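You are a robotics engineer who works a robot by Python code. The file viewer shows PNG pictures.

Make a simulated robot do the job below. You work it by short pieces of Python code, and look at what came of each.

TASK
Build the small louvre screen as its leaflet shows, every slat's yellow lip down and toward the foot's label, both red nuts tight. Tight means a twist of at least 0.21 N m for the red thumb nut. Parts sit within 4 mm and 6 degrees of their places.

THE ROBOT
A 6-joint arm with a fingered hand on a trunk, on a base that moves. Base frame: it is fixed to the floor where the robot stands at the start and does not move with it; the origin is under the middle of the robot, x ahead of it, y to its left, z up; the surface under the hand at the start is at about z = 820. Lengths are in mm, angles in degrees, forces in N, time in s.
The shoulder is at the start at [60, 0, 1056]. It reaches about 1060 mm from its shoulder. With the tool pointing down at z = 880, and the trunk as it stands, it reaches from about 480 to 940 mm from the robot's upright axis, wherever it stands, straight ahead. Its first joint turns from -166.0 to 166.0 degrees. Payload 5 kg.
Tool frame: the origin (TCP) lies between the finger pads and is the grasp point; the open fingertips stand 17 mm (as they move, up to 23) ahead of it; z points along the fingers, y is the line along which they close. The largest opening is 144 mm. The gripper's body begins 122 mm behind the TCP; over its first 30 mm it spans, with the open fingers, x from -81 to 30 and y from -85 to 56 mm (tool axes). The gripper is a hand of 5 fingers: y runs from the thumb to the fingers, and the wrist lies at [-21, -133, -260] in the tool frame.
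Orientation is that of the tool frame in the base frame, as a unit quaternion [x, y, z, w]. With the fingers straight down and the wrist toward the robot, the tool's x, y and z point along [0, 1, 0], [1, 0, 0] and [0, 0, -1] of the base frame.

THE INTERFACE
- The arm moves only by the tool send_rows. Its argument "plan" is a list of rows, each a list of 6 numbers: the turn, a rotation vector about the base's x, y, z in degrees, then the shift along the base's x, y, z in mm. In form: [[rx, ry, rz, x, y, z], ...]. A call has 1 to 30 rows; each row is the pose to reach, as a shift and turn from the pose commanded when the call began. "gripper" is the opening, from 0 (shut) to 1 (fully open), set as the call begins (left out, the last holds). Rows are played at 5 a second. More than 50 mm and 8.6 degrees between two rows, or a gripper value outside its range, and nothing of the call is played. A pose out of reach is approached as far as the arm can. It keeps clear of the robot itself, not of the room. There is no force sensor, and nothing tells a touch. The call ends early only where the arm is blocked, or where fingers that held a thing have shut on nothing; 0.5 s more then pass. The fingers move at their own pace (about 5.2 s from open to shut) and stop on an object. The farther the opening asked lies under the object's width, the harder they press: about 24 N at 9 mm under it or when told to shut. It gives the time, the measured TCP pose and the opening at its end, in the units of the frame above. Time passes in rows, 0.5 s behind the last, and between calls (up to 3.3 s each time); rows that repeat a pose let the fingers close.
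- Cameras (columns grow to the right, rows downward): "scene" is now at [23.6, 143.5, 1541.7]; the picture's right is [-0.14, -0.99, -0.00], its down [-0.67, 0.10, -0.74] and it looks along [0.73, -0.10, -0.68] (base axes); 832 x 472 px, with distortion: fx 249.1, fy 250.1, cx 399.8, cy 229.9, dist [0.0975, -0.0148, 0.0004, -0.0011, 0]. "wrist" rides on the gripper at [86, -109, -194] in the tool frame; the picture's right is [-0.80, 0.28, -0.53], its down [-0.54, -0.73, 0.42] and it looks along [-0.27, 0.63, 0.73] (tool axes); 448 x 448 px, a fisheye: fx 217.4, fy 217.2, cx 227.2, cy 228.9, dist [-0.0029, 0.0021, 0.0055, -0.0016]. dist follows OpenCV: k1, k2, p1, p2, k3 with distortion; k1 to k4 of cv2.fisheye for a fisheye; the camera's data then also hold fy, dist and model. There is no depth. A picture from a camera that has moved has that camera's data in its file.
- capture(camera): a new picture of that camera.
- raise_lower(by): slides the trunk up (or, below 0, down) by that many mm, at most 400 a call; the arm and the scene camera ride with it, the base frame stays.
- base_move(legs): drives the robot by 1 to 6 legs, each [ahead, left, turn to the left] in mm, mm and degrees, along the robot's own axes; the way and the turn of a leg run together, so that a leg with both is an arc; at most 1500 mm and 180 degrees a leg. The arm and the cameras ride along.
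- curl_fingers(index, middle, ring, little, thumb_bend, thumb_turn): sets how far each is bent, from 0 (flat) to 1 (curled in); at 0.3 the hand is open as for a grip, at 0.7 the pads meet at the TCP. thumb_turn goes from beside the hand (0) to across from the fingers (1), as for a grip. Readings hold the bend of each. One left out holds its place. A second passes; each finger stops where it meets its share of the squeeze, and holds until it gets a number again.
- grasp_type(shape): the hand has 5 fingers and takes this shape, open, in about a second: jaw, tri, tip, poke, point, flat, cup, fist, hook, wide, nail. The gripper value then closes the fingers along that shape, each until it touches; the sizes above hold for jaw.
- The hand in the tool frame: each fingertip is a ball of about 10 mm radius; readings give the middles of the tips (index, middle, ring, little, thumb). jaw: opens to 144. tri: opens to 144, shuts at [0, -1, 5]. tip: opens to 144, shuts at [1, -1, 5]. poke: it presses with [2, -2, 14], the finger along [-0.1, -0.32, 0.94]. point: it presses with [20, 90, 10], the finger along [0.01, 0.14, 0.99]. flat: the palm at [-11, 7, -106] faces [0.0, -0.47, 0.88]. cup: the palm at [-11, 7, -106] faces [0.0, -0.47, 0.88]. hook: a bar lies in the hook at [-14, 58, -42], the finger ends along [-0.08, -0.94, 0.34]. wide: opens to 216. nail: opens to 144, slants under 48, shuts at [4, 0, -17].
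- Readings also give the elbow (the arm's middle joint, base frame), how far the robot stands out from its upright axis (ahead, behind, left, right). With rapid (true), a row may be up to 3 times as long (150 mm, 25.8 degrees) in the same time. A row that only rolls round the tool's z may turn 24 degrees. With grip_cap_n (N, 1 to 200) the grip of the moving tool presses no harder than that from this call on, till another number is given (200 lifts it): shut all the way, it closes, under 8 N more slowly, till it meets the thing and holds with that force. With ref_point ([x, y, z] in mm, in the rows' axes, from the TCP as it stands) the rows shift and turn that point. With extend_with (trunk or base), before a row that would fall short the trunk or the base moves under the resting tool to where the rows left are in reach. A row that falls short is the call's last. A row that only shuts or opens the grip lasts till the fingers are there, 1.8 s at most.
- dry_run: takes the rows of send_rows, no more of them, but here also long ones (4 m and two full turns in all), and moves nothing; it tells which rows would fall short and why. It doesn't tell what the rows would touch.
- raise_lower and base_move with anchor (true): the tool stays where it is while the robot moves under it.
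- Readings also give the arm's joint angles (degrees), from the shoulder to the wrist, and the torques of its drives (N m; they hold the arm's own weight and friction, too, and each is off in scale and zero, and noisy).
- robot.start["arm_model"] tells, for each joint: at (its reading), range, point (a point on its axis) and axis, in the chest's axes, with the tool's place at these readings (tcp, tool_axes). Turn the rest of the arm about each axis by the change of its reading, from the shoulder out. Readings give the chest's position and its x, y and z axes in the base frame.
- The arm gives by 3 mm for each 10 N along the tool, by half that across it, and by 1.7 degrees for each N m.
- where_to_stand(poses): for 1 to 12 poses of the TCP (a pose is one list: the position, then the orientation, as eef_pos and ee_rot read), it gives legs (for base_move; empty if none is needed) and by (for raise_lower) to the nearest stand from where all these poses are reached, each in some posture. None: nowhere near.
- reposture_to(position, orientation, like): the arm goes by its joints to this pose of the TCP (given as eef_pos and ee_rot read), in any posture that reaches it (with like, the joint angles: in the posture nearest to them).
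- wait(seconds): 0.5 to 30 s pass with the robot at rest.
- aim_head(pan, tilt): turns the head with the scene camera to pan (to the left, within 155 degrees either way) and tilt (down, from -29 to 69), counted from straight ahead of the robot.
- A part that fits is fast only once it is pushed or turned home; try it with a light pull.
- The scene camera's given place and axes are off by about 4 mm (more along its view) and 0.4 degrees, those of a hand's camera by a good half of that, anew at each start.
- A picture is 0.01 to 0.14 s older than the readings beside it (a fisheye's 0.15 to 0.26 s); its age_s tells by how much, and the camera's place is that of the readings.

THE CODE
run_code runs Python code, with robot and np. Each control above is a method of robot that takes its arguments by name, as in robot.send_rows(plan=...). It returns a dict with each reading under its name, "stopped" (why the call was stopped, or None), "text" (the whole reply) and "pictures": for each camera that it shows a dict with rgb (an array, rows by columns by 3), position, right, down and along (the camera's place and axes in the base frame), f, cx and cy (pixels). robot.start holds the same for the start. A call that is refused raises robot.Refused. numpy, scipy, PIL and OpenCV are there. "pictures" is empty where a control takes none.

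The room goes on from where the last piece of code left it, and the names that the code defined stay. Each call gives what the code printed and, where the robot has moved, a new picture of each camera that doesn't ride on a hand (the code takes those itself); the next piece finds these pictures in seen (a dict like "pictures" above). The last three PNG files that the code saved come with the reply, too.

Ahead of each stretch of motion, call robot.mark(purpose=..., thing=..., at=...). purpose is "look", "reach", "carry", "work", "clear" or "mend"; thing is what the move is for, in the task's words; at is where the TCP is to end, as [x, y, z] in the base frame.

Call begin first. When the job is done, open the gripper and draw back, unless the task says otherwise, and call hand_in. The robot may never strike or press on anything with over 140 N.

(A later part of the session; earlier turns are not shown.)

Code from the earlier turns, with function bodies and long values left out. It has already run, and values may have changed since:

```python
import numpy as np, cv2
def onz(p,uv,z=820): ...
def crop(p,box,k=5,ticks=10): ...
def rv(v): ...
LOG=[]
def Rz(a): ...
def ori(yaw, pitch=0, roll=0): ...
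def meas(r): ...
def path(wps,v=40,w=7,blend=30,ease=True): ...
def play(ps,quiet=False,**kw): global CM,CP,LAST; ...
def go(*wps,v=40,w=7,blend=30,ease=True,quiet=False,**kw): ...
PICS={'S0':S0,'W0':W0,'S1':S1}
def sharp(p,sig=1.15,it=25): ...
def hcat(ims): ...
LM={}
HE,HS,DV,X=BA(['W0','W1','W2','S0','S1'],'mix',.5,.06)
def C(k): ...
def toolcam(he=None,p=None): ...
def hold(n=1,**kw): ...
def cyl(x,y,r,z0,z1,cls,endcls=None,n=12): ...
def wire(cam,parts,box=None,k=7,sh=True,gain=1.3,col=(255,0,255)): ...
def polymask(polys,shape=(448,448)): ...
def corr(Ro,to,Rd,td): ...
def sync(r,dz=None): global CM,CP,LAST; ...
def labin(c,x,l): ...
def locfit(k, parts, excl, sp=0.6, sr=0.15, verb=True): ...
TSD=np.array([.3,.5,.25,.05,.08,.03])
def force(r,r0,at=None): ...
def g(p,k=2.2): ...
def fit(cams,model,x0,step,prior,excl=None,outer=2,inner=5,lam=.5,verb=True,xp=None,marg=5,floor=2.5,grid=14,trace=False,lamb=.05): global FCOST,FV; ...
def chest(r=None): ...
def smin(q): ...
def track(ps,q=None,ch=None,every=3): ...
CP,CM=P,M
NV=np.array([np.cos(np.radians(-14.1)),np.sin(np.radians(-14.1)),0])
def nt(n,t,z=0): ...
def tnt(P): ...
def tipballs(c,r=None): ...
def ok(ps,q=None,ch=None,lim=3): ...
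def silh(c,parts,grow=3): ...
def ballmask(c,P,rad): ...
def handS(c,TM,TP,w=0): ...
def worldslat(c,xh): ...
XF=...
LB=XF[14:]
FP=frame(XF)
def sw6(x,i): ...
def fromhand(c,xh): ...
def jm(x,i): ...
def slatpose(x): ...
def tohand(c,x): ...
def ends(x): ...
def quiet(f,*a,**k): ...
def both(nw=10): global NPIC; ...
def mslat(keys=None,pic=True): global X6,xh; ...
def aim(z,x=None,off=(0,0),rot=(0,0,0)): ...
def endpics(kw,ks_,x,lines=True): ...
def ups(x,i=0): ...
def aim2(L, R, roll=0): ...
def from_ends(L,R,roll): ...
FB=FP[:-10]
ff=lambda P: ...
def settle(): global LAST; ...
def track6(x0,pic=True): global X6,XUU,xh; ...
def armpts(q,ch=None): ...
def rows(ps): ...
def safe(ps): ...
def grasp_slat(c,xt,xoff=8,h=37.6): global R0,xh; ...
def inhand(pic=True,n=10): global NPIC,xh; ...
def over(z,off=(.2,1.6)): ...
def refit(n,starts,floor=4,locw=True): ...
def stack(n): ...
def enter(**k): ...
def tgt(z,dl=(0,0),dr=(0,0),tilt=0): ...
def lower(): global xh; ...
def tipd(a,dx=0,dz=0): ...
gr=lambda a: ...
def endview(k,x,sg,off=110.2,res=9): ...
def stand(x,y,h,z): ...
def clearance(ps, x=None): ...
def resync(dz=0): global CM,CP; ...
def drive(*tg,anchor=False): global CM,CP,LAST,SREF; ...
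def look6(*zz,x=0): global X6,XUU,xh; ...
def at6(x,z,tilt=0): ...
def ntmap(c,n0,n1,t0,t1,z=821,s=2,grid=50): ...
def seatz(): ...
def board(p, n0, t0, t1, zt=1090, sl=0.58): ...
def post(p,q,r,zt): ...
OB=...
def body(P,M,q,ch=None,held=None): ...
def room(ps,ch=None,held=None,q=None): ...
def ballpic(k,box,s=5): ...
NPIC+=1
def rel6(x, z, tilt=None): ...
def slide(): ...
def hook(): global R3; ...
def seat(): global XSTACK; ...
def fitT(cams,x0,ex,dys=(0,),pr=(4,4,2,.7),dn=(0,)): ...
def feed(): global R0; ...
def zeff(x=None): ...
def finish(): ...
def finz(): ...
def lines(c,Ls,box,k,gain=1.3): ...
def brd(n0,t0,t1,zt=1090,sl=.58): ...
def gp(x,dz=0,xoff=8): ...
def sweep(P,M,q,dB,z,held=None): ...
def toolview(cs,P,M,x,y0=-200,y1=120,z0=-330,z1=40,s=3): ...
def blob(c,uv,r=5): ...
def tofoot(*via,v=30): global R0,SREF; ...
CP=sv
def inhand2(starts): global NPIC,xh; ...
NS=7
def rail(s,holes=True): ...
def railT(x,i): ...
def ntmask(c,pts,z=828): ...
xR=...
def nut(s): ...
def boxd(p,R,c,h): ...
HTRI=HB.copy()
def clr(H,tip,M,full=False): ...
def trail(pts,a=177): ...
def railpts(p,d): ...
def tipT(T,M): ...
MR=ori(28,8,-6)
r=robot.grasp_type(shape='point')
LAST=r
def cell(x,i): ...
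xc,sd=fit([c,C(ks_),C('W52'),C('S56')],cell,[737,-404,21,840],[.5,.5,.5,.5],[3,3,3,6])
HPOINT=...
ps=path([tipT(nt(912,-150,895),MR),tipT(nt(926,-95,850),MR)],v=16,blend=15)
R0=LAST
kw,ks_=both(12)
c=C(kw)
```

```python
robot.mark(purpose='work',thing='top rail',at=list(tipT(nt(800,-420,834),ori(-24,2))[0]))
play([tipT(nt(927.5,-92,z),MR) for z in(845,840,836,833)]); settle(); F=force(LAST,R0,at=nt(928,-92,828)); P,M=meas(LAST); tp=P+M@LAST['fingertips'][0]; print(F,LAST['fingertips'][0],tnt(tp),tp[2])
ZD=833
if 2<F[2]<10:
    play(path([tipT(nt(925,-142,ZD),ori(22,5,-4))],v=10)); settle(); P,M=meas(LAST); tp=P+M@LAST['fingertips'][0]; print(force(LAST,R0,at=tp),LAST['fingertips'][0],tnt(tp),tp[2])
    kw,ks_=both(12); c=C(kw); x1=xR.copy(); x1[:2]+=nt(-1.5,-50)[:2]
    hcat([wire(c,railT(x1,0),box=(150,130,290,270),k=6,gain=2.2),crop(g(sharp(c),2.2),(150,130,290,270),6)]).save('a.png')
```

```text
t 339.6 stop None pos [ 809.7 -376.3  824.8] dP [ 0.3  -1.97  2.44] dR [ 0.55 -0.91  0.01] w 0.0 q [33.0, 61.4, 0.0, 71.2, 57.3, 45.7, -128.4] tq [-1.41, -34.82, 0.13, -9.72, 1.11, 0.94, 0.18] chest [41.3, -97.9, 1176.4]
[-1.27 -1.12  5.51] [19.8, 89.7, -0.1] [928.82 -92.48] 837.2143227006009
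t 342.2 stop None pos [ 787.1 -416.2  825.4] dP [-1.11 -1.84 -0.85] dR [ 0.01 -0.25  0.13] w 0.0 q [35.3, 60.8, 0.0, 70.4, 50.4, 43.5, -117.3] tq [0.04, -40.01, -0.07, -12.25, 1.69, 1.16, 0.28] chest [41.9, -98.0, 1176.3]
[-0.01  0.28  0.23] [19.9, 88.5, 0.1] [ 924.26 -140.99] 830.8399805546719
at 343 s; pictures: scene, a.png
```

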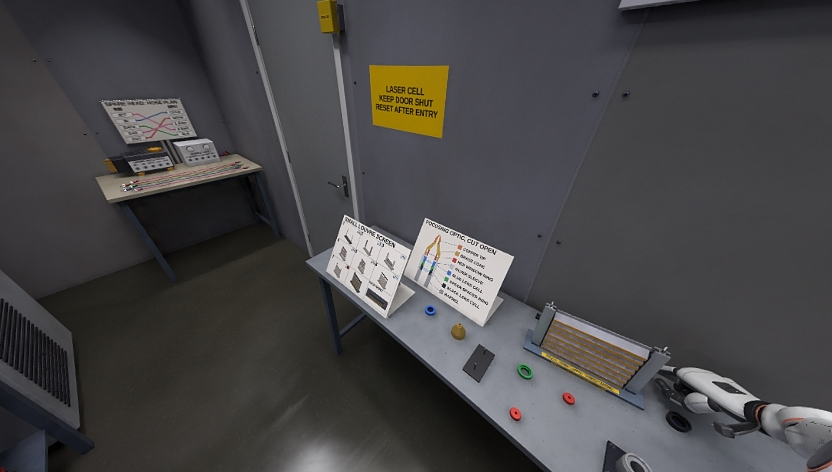

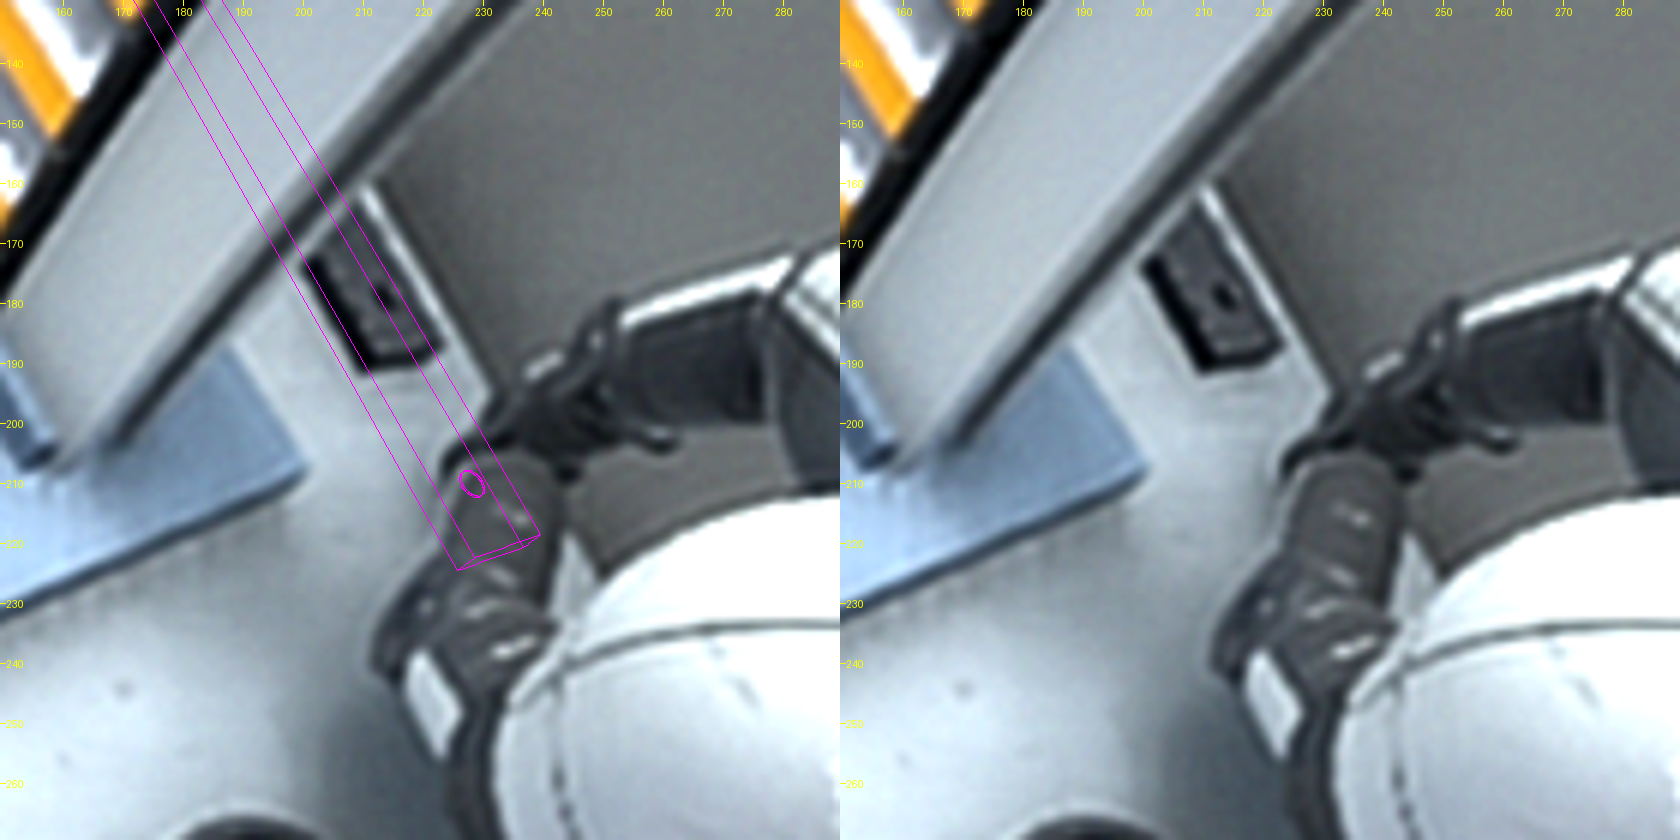

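```python
print(DV.get(kw))
for uv in((213.5,178.7),): print(tnt(np.ravel(onz(c,uv,827.5))))
hcat([wire(c,railT(xR,0)+FP[:1],box=(150,140,250,240),k=8,gain=2.2),ntmap(g(sharp(c),2.2),860,970,-170,-50,z=827.5,s=7,grid=10)]).save('a.png')
cs=C('S106'); crop(g(cs,2),(695,360,770,420),16).save('b.png')
```

```text
None
[930.99 -90.3 ]
at 343 s; pictures: a.png, b.png
```

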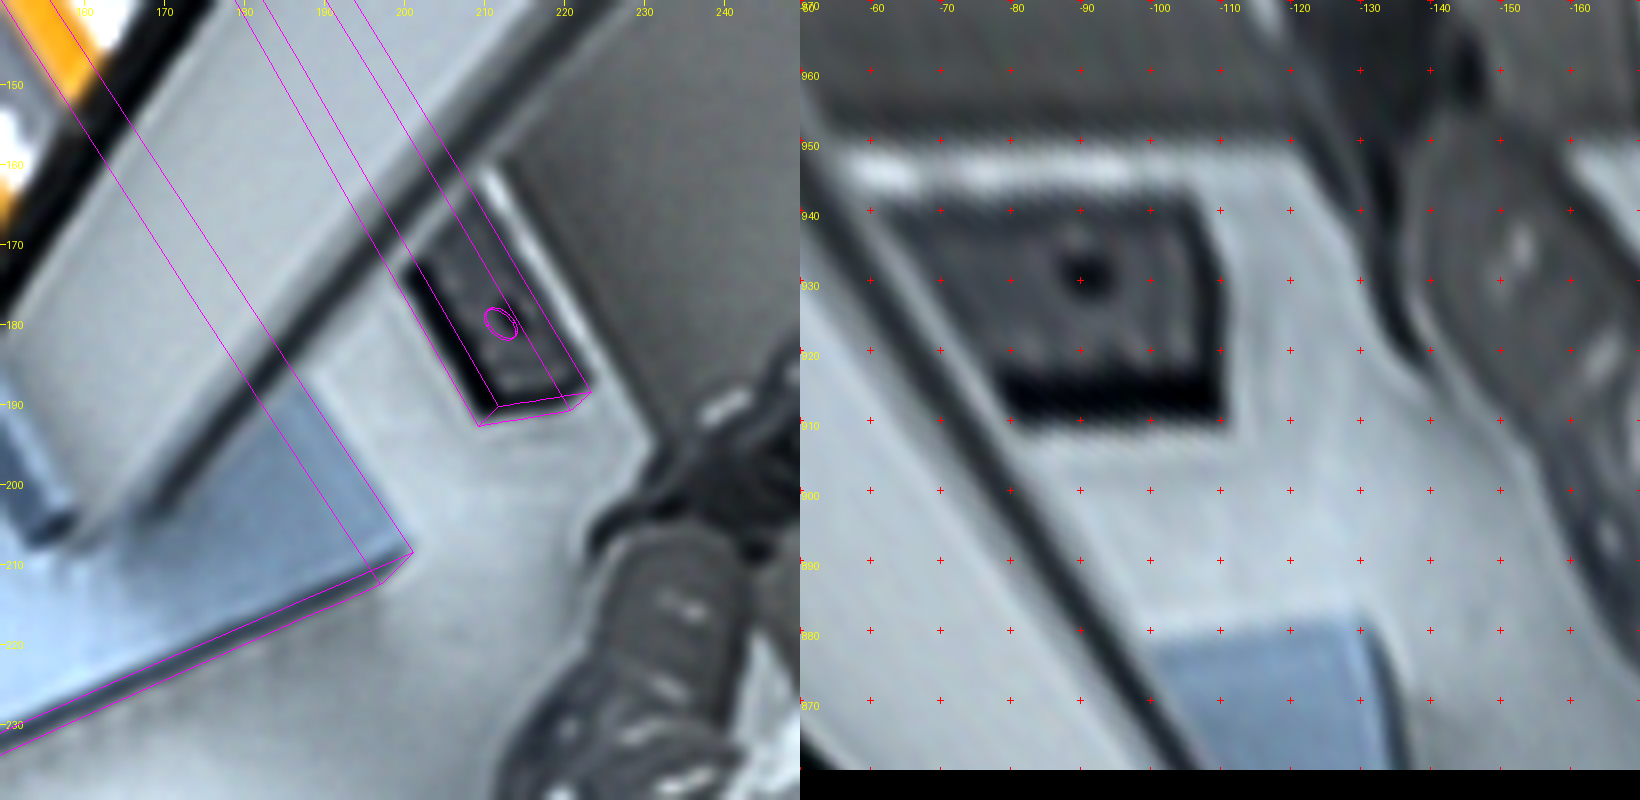

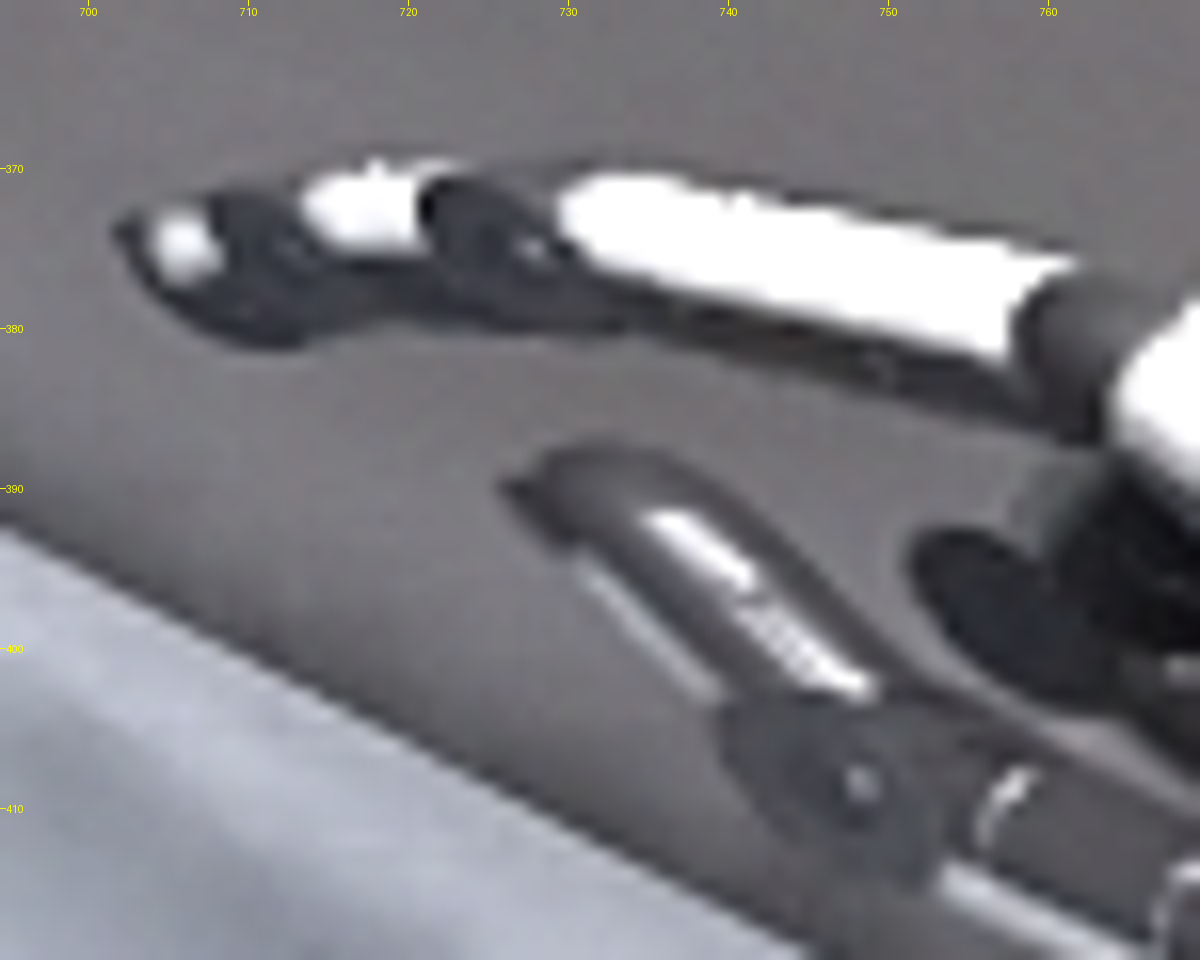

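```python
robot.mark(purpose='mend',thing='top rail',at=list(tipT(nt(929,-90,837),MR)[0]))
def tipinfo():
    P,M=meas(LAST); tp=P+M@LAST['fingertips'][0]; F=force(LAST,R0,at=tp); print('F n,t,z',tnt(F),F[2].round(1),LAST['fingertips'][0],'tip',tnt(tp),tp[2].round(1)); return F
play(path([tipT(nt(925,-130,846),ori(23,6,-4)),tipT(nt(927,-89,846),MR),tipT(nt(927,-89,838),MR)],v=10,blend=4)+[tipT(nt(926.5,-89,z),MR) for z in(833,829,826)]); settle(); tipinfo()
kA,_=both(12)
play([tipT(nt(926.5,t,825.5),MR) for t in(-91.5,-94,-96.5,-99,-101)]); settle(); tipinfo()
kB,_=both(12)
hcat([ntmap(g(sharp(C(k)),3),860,970,-150,-60,z=827.5,s=7,grid=10) for k in(kA,kB)]).save('a.png')
```

```text
t 345.4 stop None pos [ 809.5 -371.7  821. ] dP [ 0.34 -0.52  5.64] dR [ 1.22 -1.85 -0.14] w 0.0 q [33.0, 61.9, 0.0, 71.5, 59.4, 46.0, -130.5] tq [-0.96, -30.29, 0.21, -8.11, 0.42, 0.19, -0.04] chest [41.5, -98.2, 1177.5]
F n,t,z [-2.48 -1.9 ] 12.1 [20.1, 91.2, -0.9] tip [928.28 -87.02] 836.6
t 347.4 stop None pos [ 810.4 -380.3  821.7] dP [4.16 2.52 6.84] dR [ 1.35 -1.8   0.19] w 0.0 q [33.9, 62.5, 0.0, 70.2, 58.1, 47.3, -130.2] tq [2.56, -30.83, 0.19, -7.58, -0.14, -1.02, -0.19] chest [41.8, -97.9, 1177.5]
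F n,t,z [-0.49  2.48] 12.0 [19.8, 89.2, 0.2] tip [929.88 -96.95] 835.8
at 348 s; pictures: scene, a.png
```

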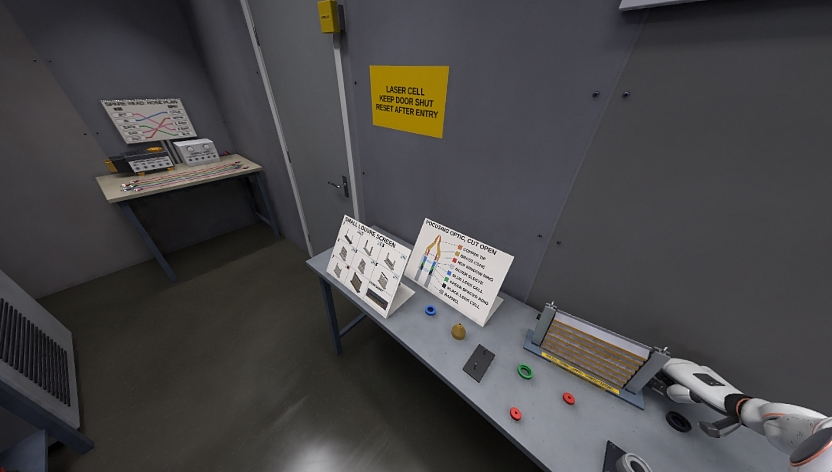

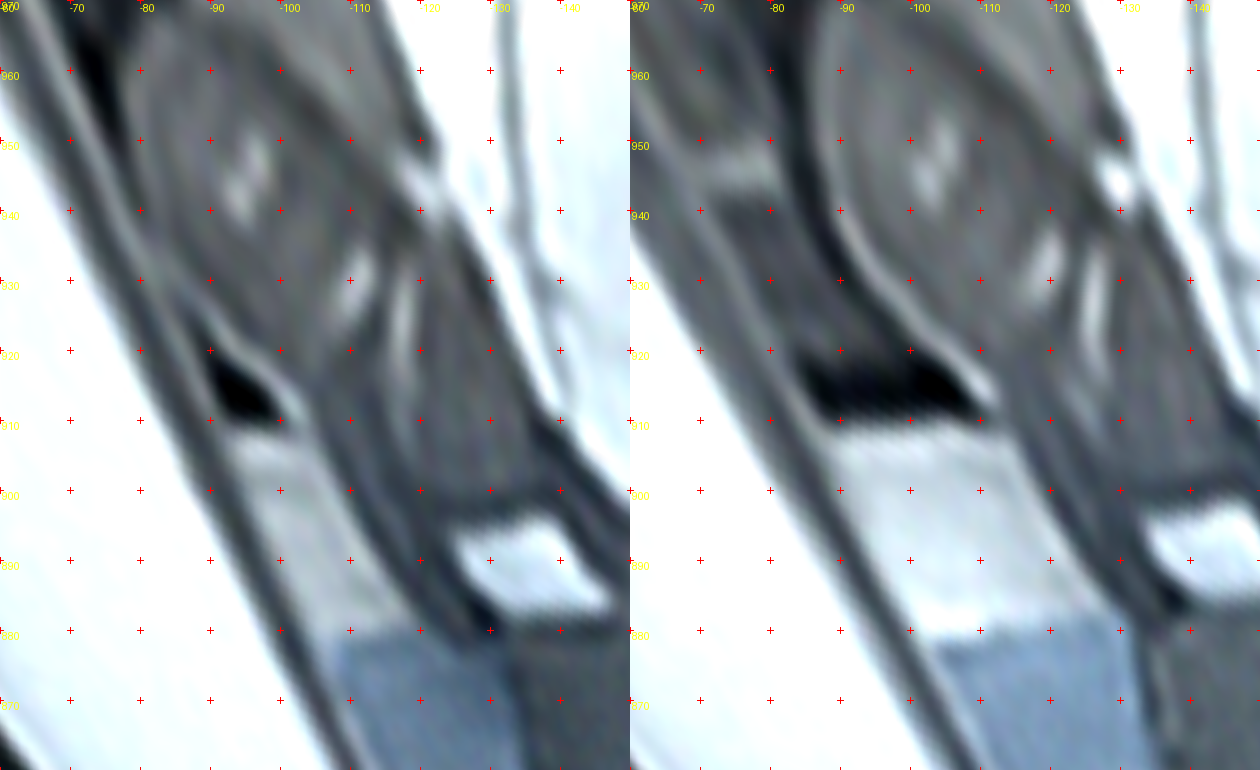

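```python
ks=['S106','S108','S%d'%(NPIC-1),'S%d'%NPIC]
hcat([ntmap(g(C(k),1.8),880,970,130,210,z=825,s=5,grid=10) for k in ks]).save('a.png')
for P,M,r in LOG[-4:]: print(r['joint torques'])
print(R0['joint torques'],LAST['joint torques'],TSD)
```

```text
[-1.41, -34.82, 0.13, -9.72, 1.11, 0.94, 0.18]
[0.04, -40.01, -0.07, -12.25, 1.69, 1.16, 0.28]
[-0.96, -30.29, 0.21, -8.11, 0.42, 0.19, -0.04]
[2.56, -30.83, 0.19, -7.58, -0.14, -1.02, -0.19]
[0.14, -39.51, -0.24, -12.64, 1.73, 1.38, 0.32] [2.53, -29.96, -0.36, -7.52, -0.26, -1.16, -0.19] [0.3  0.5  0.25 0.05 0.08 0.03]
at 348 s; pictures: a.png
```

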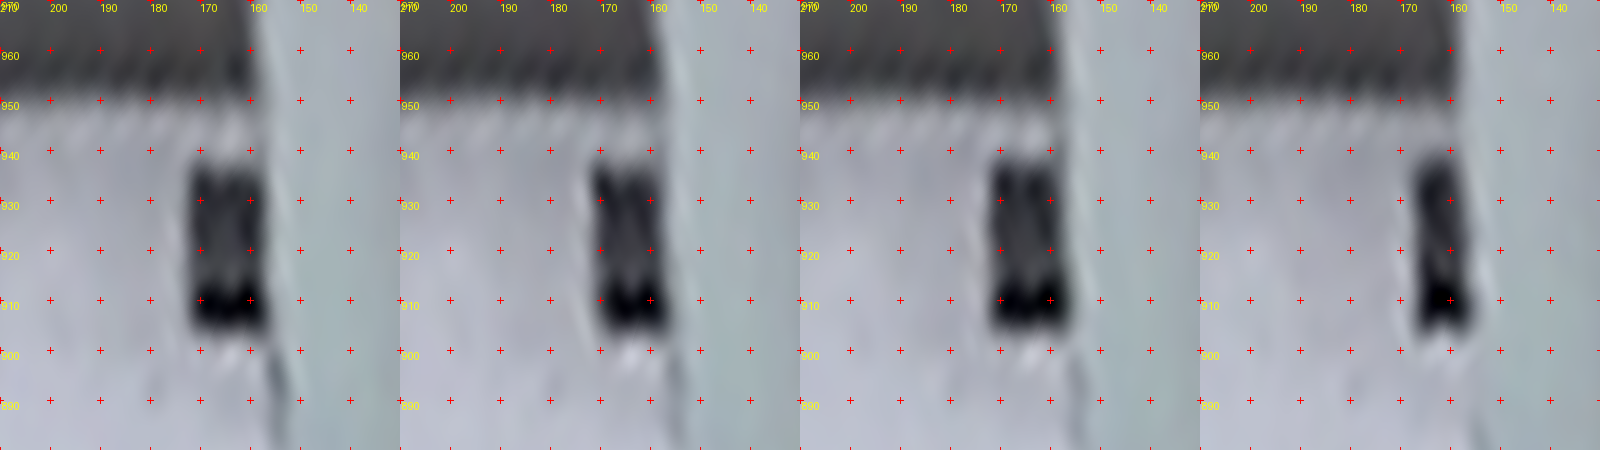

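```python
robot.mark(purpose='work',thing='top rail',at=list(tipT(nt(800,-420,837),ori(-10,8,-6))[0]))
ZD=825.5
pts=[tipT(nt(926.5-(-101-t)*.07,t,ZD),MR) for t in(-104,-108,-113,-119,-126,-133,-140,-147,-154,-161,-168,-175,-182,-189,-196,-202)]
print(min(clr(HPOINT,P+M@HPOINT[0,:3]+[0,0,7],M) for P,M in pts))
play(safe(pts)); settle(); tipinfo()
kw,ks_=both(12); c=C(kw)
hcat([ntmap(g(sharp(c),2.2),780,970,-300,-60,z=827.5,s=3.5),ntmap(g(C(ks_),1.6),780,970,-300,-60,z=827.5,s=3.5)]).save('a.png')
```

```text
11.687928958467303
plan n 16 err 0.0 smin 50 dq 3 margin 45 end [  41.   69.    0.   58.   45.   55. -127.]
t 351.8 stop None pos [ 777.7 -477.4  822.8] dP [2.92 1.65 7.94] dR [ 1.48 -2.01  0.2 ] w 136.2 q [42.1, 68.2, 0.0, 58.8, 47.6, 57.0, -129.5] tq [1.89, -29.98, 0.15, -7.41, -0.62, -1.11, -0.28] chest [41.5, -98.1, 1177.5]
F n,t,z [-1.9   1.22] 13.0 [18.9, 86.3, 1.4] tip [ 919.65 -202.92] 835.5
at 352 s; pictures: scene, a.png
```

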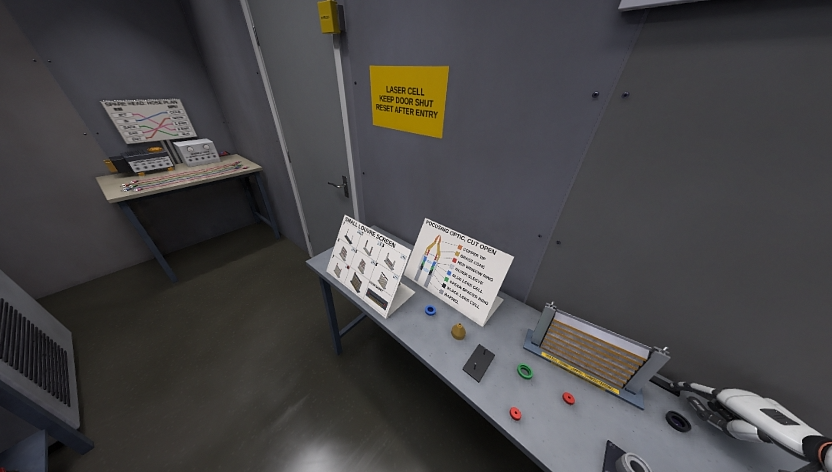

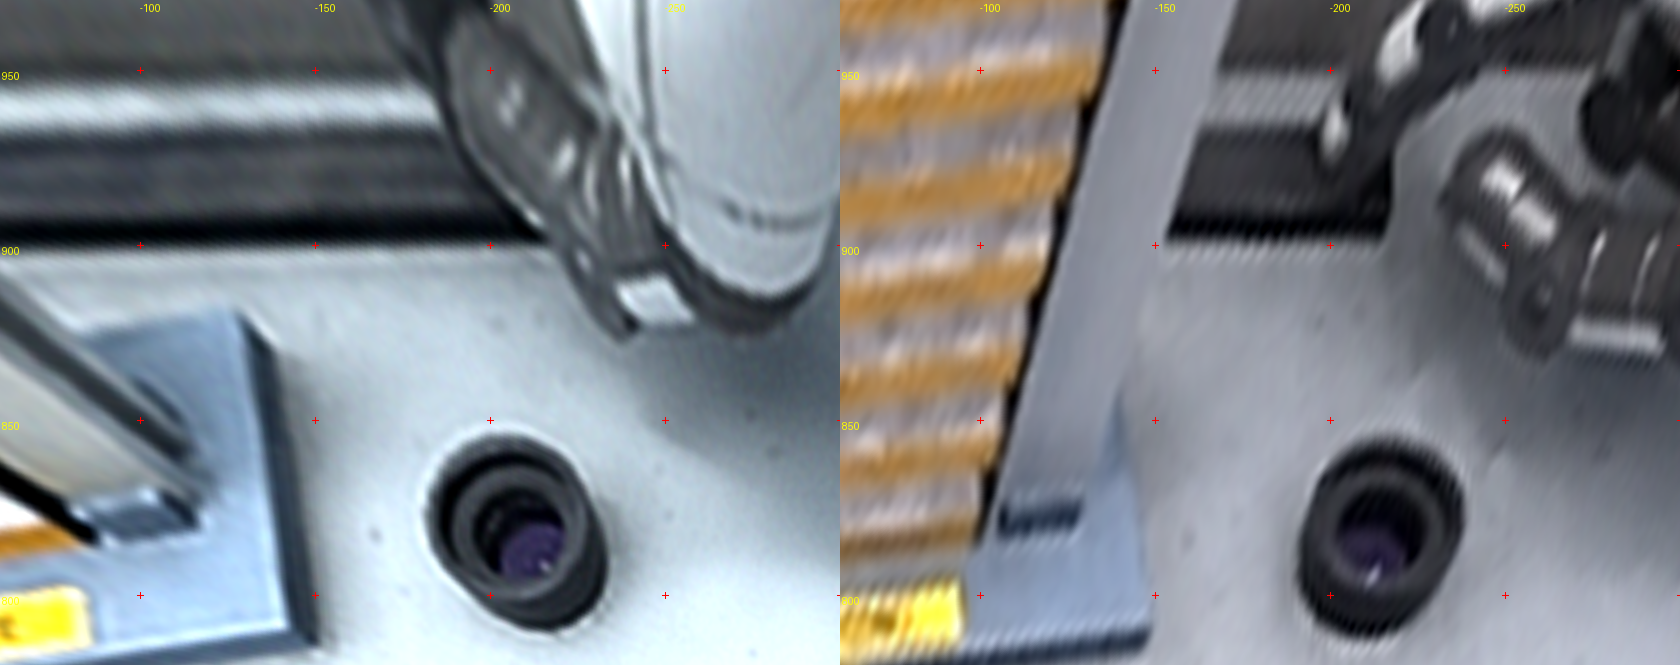

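```python
ps=path([tipT(nt(860,-330,ZD),ori(16,8,-6)),tipT(nt(805,-412,ZD),ori(6,8,-6))],v=9,w=2,blend=20)
print(clr(HPOINT,ps[-1][0]+ps[-1][1]@HPOINT[0,:3],ps[-1][1],True)); room(ps)
play(safe(ps)); settle(); tipinfo()
kw,ks_=both(12); c=C(kw)
hcat([ntmap(g(sharp(c),2),700,970,-480,-100,z=827.5,s=2.3),ntmap(g(C(ks_),1.6),700,970,-480,-100,z=827.5,s=2.3)]).save('a.png')
```

```text
{'pin': 19, 'table': 15}
{'wall': (25, 0, 16), 'upR': (103, 0, 24), 'scr': (98, 0, 1), 'foot': (72, 0, 0), 'cell': (27, 0, 5), 'pin': (18, 24, 10)}
plan n 27 err 0.0 smin 51 dq 3 margin 37 end [  59.   59.    0.   78.   58.   47. -135.]
t 358.4 stop None pos [ 598.3 -625.2  821.7] dP [ 2.89 -0.04  6.84] dR [ 1.08 -2.61  0.14] w 136.2 q [60.0, 58.7, 0.0, 78.0, 60.2, 49.6, -138.0] tq [2.57, -29.03, -0.29, -7.33, -0.17, -1.46, -0.2] chest [41.2, -98.3, 1177.5]
F n,t,z [1.62 2.37] 12.1 [20.7, 88.3, 0.1] tip [ 806.69 -409.96] 836.0
at 359 s; pictures: scene, a.png
```

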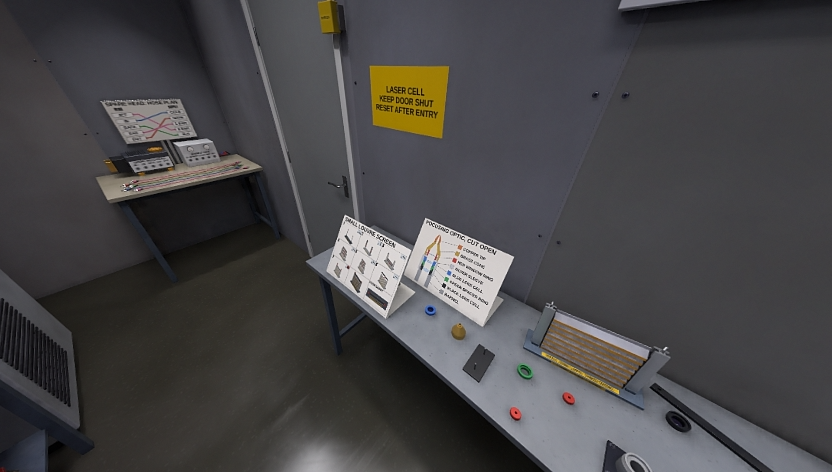

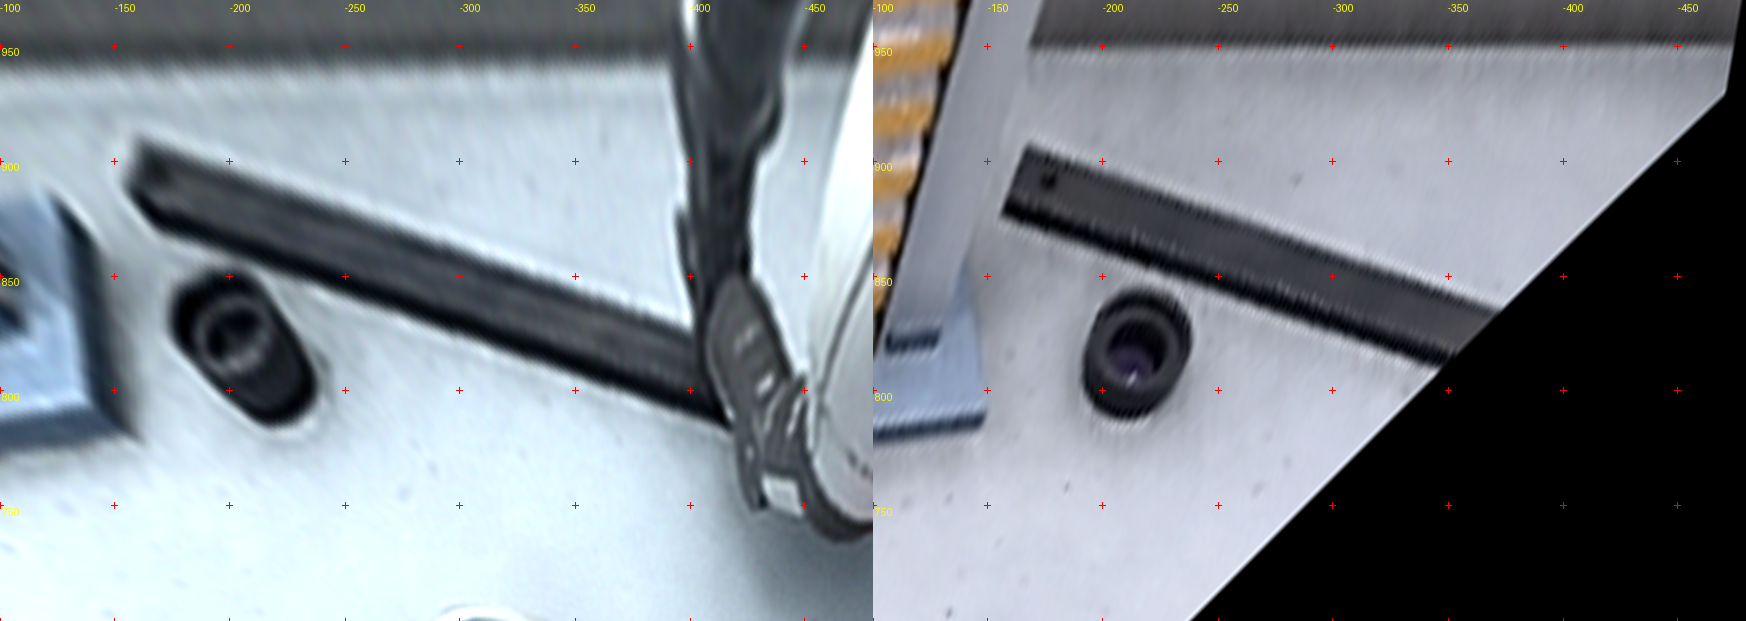

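```python
cs=C(ks_); xR2=np.r_[nt(849,-294.5)[:2],-33.8,820.]; RP=np.array([280,24,8,249.4,3.2])
MRG=ori(xR2[2],6)
robot.mark(purpose='clear',thing='top rail',at=list(CP+nt(-10,30,80)))
ps=path([(CP+[0,0,25],None),(CP+nt(-10,40,90),ori(0,7,-3))],v=22); room(ps); play(safe(ps))
r=robot.grasp_type(shape='tri'); LAST=r; HB=HTRI
robot.mark(purpose='reach',thing='top rail',at=[*xR2[:2],836])
ps=path([(np.r_[xR2[:2],1020]-NV*5,MRG)],v=25,w=5); room(ps); play(safe(ps),gripper=0.29)
ch=(chest()[0]-[0,0,150],chest()[1]); ok([(CP-[0,0,z],CM) for z in(150,170,185)],ch=ch); o=room([(CP-[0,0,z],CM) for z in(150,170,185)],ch=ch); assert min(v[0] for v in o.values())>12
r=robot.raise_lower(by=-150); sync(r,-150); settle(); print(LAST['fingertips'],LAST['width'])
kw,ks_=both(15); c=C(kw); print(c['TP'],DV.get(kw))
wire(c,railT(xR2,0),box=(90,190,330,360),k=6,gain=1.6).save('a.png')
```

```text
{'wall': (139, 0, 0), 'pin': (24, 0, 10)}
plan n 6 err 0.0 smin 52 dq 4 margin 38 end [  57.   44.    0.   90.   57.   43. -122.]
t 360.5 stop None pos [ 595.  -583.9  904.1] dP [-0.46  0.03 -0.76] dR [-0.08 -0.14 -0.1 ] w 136.2 q [56.7, 43.7, 0.0, 90.6, 57.5, 42.8, -123.1] tq [0.12, -34.68, -0.17, -12.24, 1.68, 1.55, 0.34] chest [42.0, -98.6, 1176.7]
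{'wall': (41, 9, 5), 'upR': (139, 9, 14), 'scr': (137, 9, 14), 'pin': (87, 0, 12)}
plan n 10 err 0.0 smin 22 dq 24 margin 52 end [33. 33.  0. 89. -7. 17. -1.]
t 363.9 stop None pos [ 746.5 -491.2 1019.3] dP [-0.33  0.04 -0.7 ] dR [ 0.08  0.13 -0.04] w 42.7 q [33.1, 33.4, 0.0, 88.9, -7.0, 17.0, -0.9] tq [0.63, -34.7, 0.03, -14.68, 0.35, -2.06, 0.25] chest [42.0, -98.5, 1177.0]
plan n 3 err 0.0 smin 20 dq 3 margin 57 end [33. 36.  0. 90. -7. 13.  1.]
{'wall': (41, 2, 5), 'upR': (62, 2, 20), 'scr': (55, 2, 20), 'foot': (118, 2, 14), 'cell': (35, 2, 13), 'pin': (139, 0, 10)}
t 366.3 stop None pos [ 745.8 -490.9  870.5] dP [-1.03  0.34  0.5 ] dR [-0.02  0.07 -0.04] w 42.7 q [33.1, 33.2, 0.0, 89.1, -6.7, 16.9, -1.1] tq [0.18, -34.27, -0.08, -14.44, 0.2, -2.09, 0.2] chest [42.4, -96.6, 1027.7]
[[13.2, 31.9, 6.5], [-12.6, 31.0, 4.7], [-34.9, -11.4, -79.1], [-51.0, -11.6, -87.7], [0.6, -32.1, 3.2]] 42.7
[ 744.73 -488.8   869.17] [-1.66  2.24 -0.64 -0.    0.03  0.07]
at 367 s; pictures: scene, a.png
```

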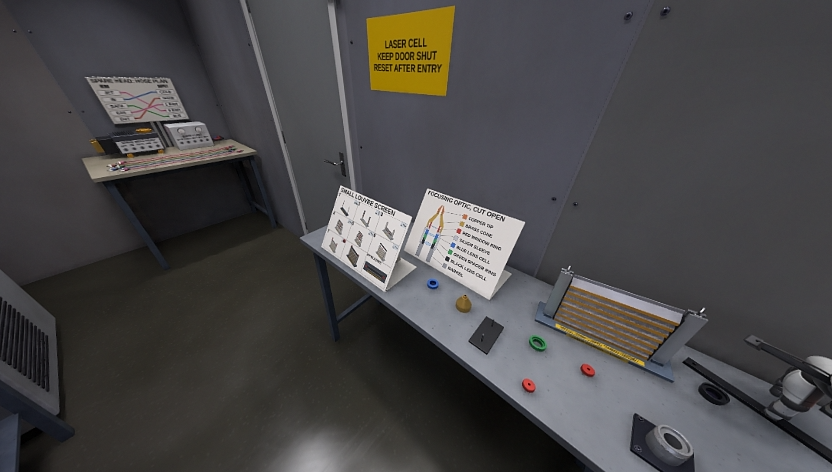

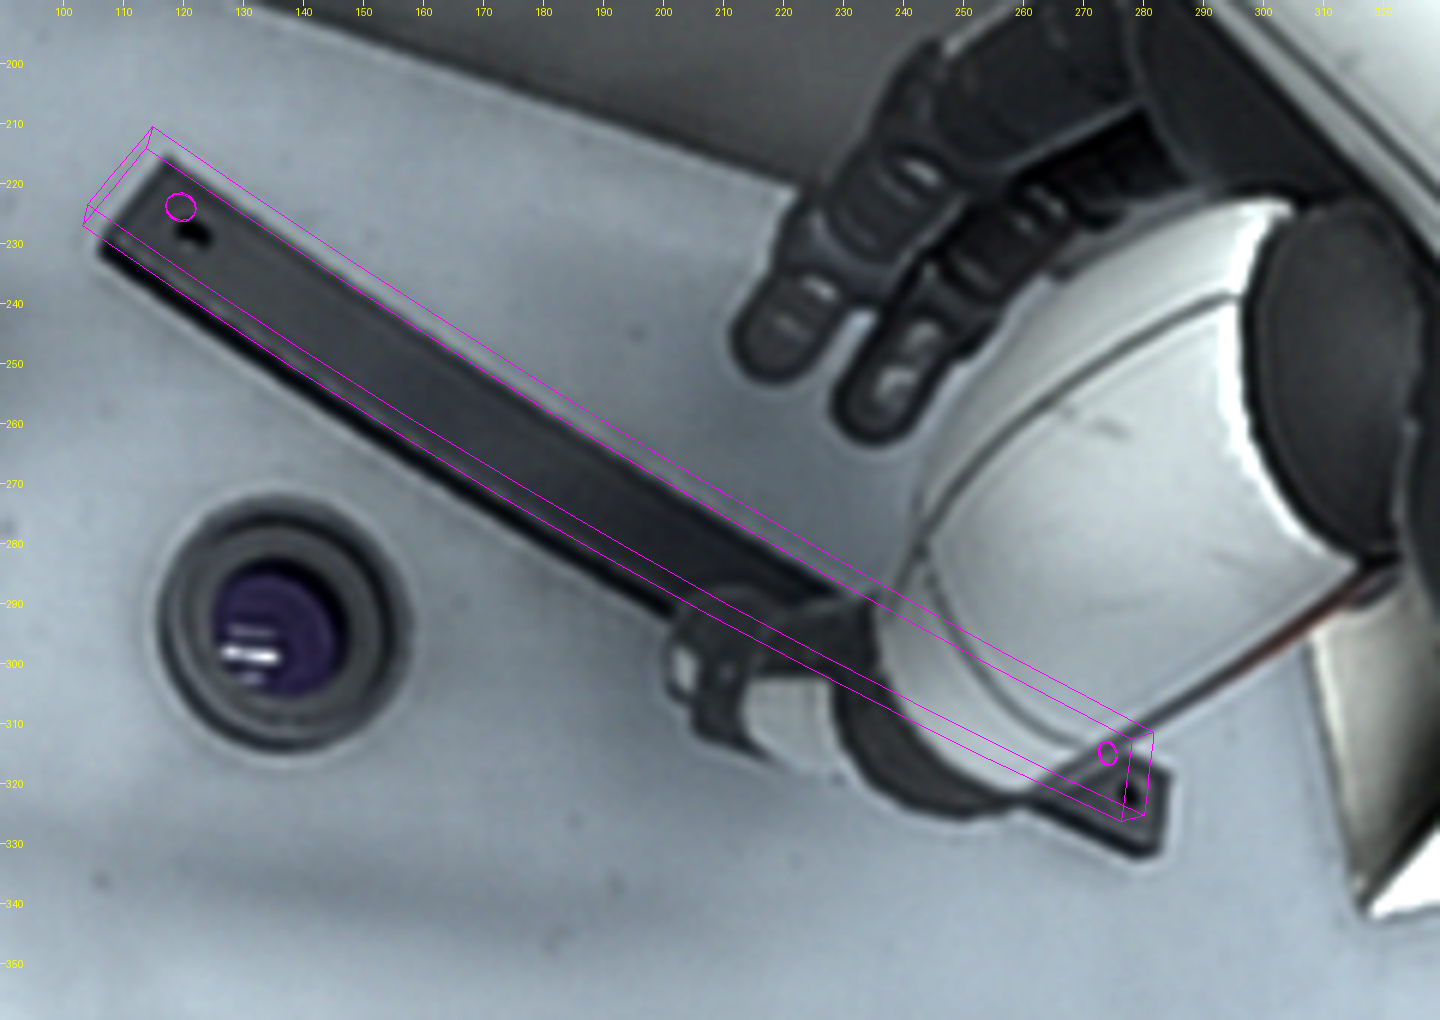

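```python
LM['black']['gone']=True; DV[kw]=np.zeros(6); c=C(kw); cs=C(ks_)
hl,hr=[np.ravel(onz(c,uv,828)) for uv in((121.5,229),(277.7,322))]; print(np.linalg.norm(hl-hr)); m=(hl+hr)/2; yw=np.degrees(np.arctan2(*(hr-hl)[1::-1]))+90
def wmask(r=None,grow=2):
    F=np.array((r or LAST)['fingertips']); tc=toolcam(p=PICS[kw]); B=[];R=[]
    for tip,k in((F[0],(14,58,-48)),(F[1],(-13,60,-50)),(F[4],(8,-45,-65))):
        B.append([tip,tip*.6+np.array(k)*.4,k])
    m=np.zeros((448,448),bool)
    for b in B: m|=ballmask(tc,np.array(b,float),[10+grow,12+grow,14+grow])
    return m|polymask([np.array([[226,300],[232,318],[245,328],[262,324],[330,280],[448,300],[448,160],[280,160],[240,260]])],(448,448))
HW=wmask(); hs_=handS(cs,c['TM'],c['TP'],18)
locfit(ks_,FB,hs_|silh(cs,FP[-10:]+stack(NS),2)|labin(cs,XF,LB)); cs=C(ks_)
x,sd=fit([c,cs],railT,np.r_[m[:2],yw,820,RP],[.5,.5,.1,.5,.5,.5,.5,.5,.3],[3,3,1,2,2,2,2,.5,1],excl=[HW,hs_],outer=3)
x1,sd=fit([c],railT,np.r_[x[:4],RP],[.5,.5,.1,.5,.5,.5,.5,.5,.3],[3,3,1,2,.5,2,2,.5,1],excl=[HW],outer=3)
hcat([wire(c,railT(x1,0),box=(90,190,300,350),k=5,gain=1.6),wire(cs,railT(x,0),box=(672,340,832,472),k=5)]).save('a.png')
```

```text
253.60307227001513
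S113 d [-0.31 -0.14  0.52  0.08 -0.03 -0.06] -> [-0.25 -0.13  0.5   0.08 -0.03 -0.07]
x [ 744.53 -497.68  -34.96  819.31  282.5    24.12    8.49  251.94    3.31] 
sd [0.05 0.08 0.01 0.07 0.16 0.08 0.09 0.27 0.22] 
last 0.09 cost 1983.4 [2.5, 2.5]
x [ 743.72 -495.78  -34.89  823.16  279.4    24.06    7.31  250.25    3.41] 
sd [0.08 0.16 0.02 0.29 0.3  0.1  0.21 0.29 0.19] 
last 0.06 cost 513.0 [2.5]
at 367 s; pictures: a.png
```

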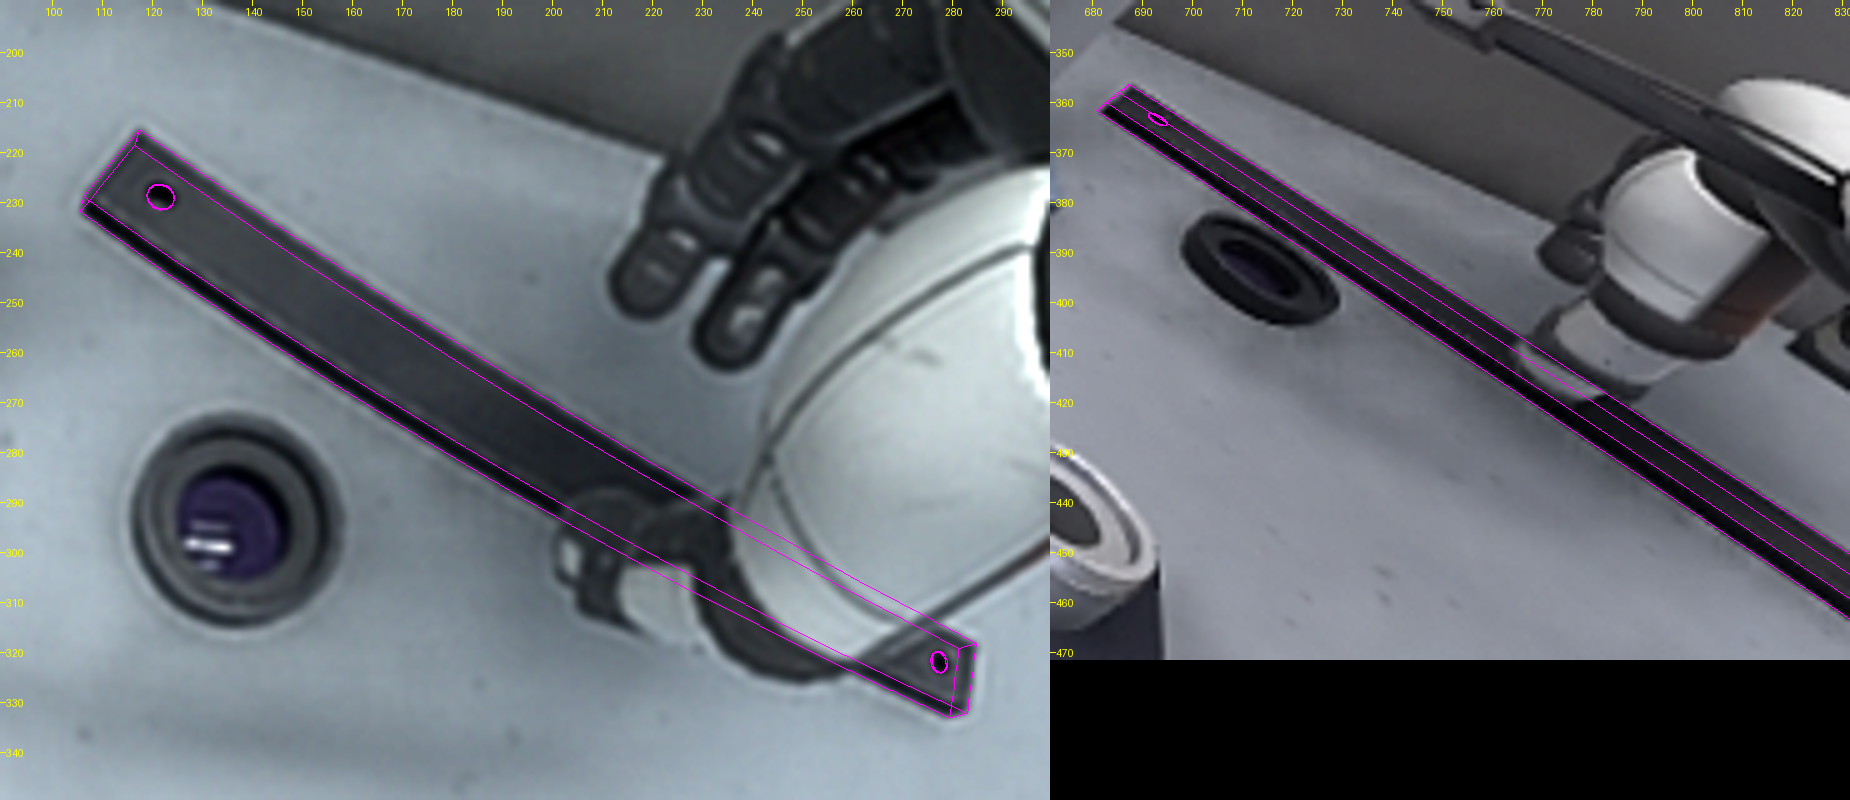

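```python
RP=np.array([279.6,24,7.8,249.6,3.35]); xr=np.r_[(x[:3]+x1[:3])/2,820]; Rs=Rz(xr[2]-90)
Pd=np.r_[xr[:2],835]+Rs@[-1,.3,0]; P1,M1=corr(c['TM'],c['TP'],ori(xr[2],3),Pd); R0=LAST
play(safe(path([(P1+[0,0,14],M1),(P1+[0,0,4],M1)],v=8,w=1.5,blend=3))); settle(); R0=LAST
play([(P1+[0,0,2],M1),(P1,M1)]); settle(); print(force(LAST,R0),LAST['fingertips'],LAST['eef_pos'])
```

```text
plan n 6 err 0.0 smin 27 dq 1 margin 59 end [33. 37.  0. 86. -9. 19.  0.]
t 368.3 stop None pos [ 744.1 -497.2  838.5] dP [-1.28 -0.91 -0.67] dR [-0.07  0.16  0.24] w 43.0 q [33.3, 37.0, 0.0, 86.4, -9.1, 19.1, 0.5] tq [-0.73, -33.31, 0.2, -13.78, 0.12, -1.74, 0.19] chest [42.2, -96.5, 1027.8]
t 369.3 stop None pos [ 744.1 -497.2  838.3] dP [-1.28 -0.91  3.13] dR [-0.12  0.26  0.24] w 43.0 q [33.3, 37.2, 0.0, 86.1, -9.0, 19.4, 0.2] tq [0.52, -28.39, 0.07, -11.18, 0.15, -1.36, 0.04] chest [41.9, -96.3, 1027.8]
[-1.08  1.18  5.66] [[13.2, 31.9, 6.5], [-12.6, 31.0, 4.7], [-34.9, -11.4, -79.1], [-51.0, -11.6, -87.7], [0.6, -32.1, 3.2]] [744.0, -497.2, 838.1]
at 370 s; pictures: scene
```

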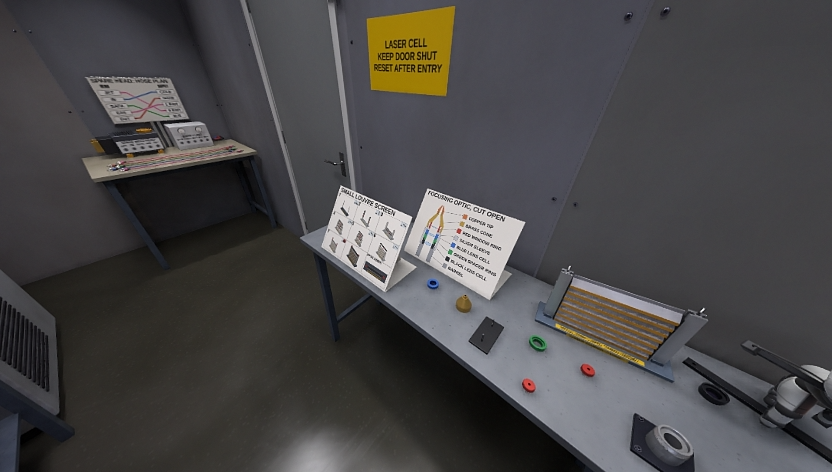

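```python
PR,MRn=P1.copy(),Rz(xr[2])@rv([0,3,0])@Rz(-xr[2])@M1
go((PR+[0,0,18]-NV*4,MRn),v=10)
LAST=robot.grasp_type(shape='nail')
r=hold(1,gripper=0.25); print(r['fingertips'],r['width'])
for i in range(4):
    if LAST['width']<38: break
    LAST=robot.wait(seconds=.8); print(LAST['fingertips'],LAST['width'])
settle(); print(LAST['text'])
kw,ks_=both(12); c=C(kw); cs=C(ks_)
hcat([crop(g(sharp(c),2),(170,200,300,340),7),crop(g(cs,2),(742,350,832,440),10)]).save('a.png')
```

```text
t 370.8 stop None pos [ 740.5 -494.9  851.7] dP [-1.    0.41 -1.47] dR [-0.18  0.08 -0.07] w 42.4 q [33.4, 36.8, 0.0, 83.4, -9.7, 26.0, -2.5] tq [0.06, -35.13, -0.32, -14.8, 0.09, -1.69, 0.19] chest [42.4, -96.7, 1027.7]
t 373.4 stop None pos [ 740.4 -494.9  851.5] dP [-1.1   0.41 -1.67] dR [-0.18  0.08 -0.07] w 38.9 q [33.4, 36.9, 0.0, 83.5, -9.7, 26.0, -2.5] tq [0.13, -35.63, -0.19, -14.45, 0.13, -1.78, 0.23] chest [42.4, -96.7, 1027.7]
[[3.2, 28.8, -16.2], [-13.1, -4.6, -66.9], [-34.9, -11.4, -79.1], [-51.0, -11.6, -87.7], [2.3, -33.2, -17.9]] 38.9
[[3.1, 28.2, -15.3], [-12.3, -5.1, -67.2], [-37.1, -9.6, -78.6], [-52.1, -12.8, -87.4], [1.9, -29.4, -18.7]] 36.6
time_s: 374.7
eef_pos: [740.4, -494.9, 851.4]
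ee_rot: [0.887, 0.462, -0.001, 0.002]
width: 36.4
shape: nail
bend: [0.71, 0.93, 0.95, 0.96, 0.48, 1.0]
fingertips: [[3.1, 28.2, -15.3], [-12.3, -5.1, -67.2], [-35.9, -9.4, -78.6], [-50.8, -12.2, -87.7], [1.9, -29.4, -18.7]]
joint angles: [33.4, 36.9, 0.0, 83.5, -9.7, 26.0, -2.5]
joint torques: [-0.01, -36.15, -0.2, -14.66, 0.16, -1.73, 0.19]
elbow: [303.9, -229.4, 1288.9]
trunk travel left (down, up): [-436.0, 154.0]
robot x, y, heading: [43.3, -98.2, 0.4]
stands out: [776.0, 319.0, 319.0, 492.0]
chest position: [42.4, -96.7, 1027.7]
chest axes: [[1.0, 0.0046, -0.0013], [-0.0046, 1.0, 0.0007], [0.0013, -0.0007, 1.0]]
head pan, tilt: [28.1, 32.9]
at 375 s; pictures: scene, a.png
```

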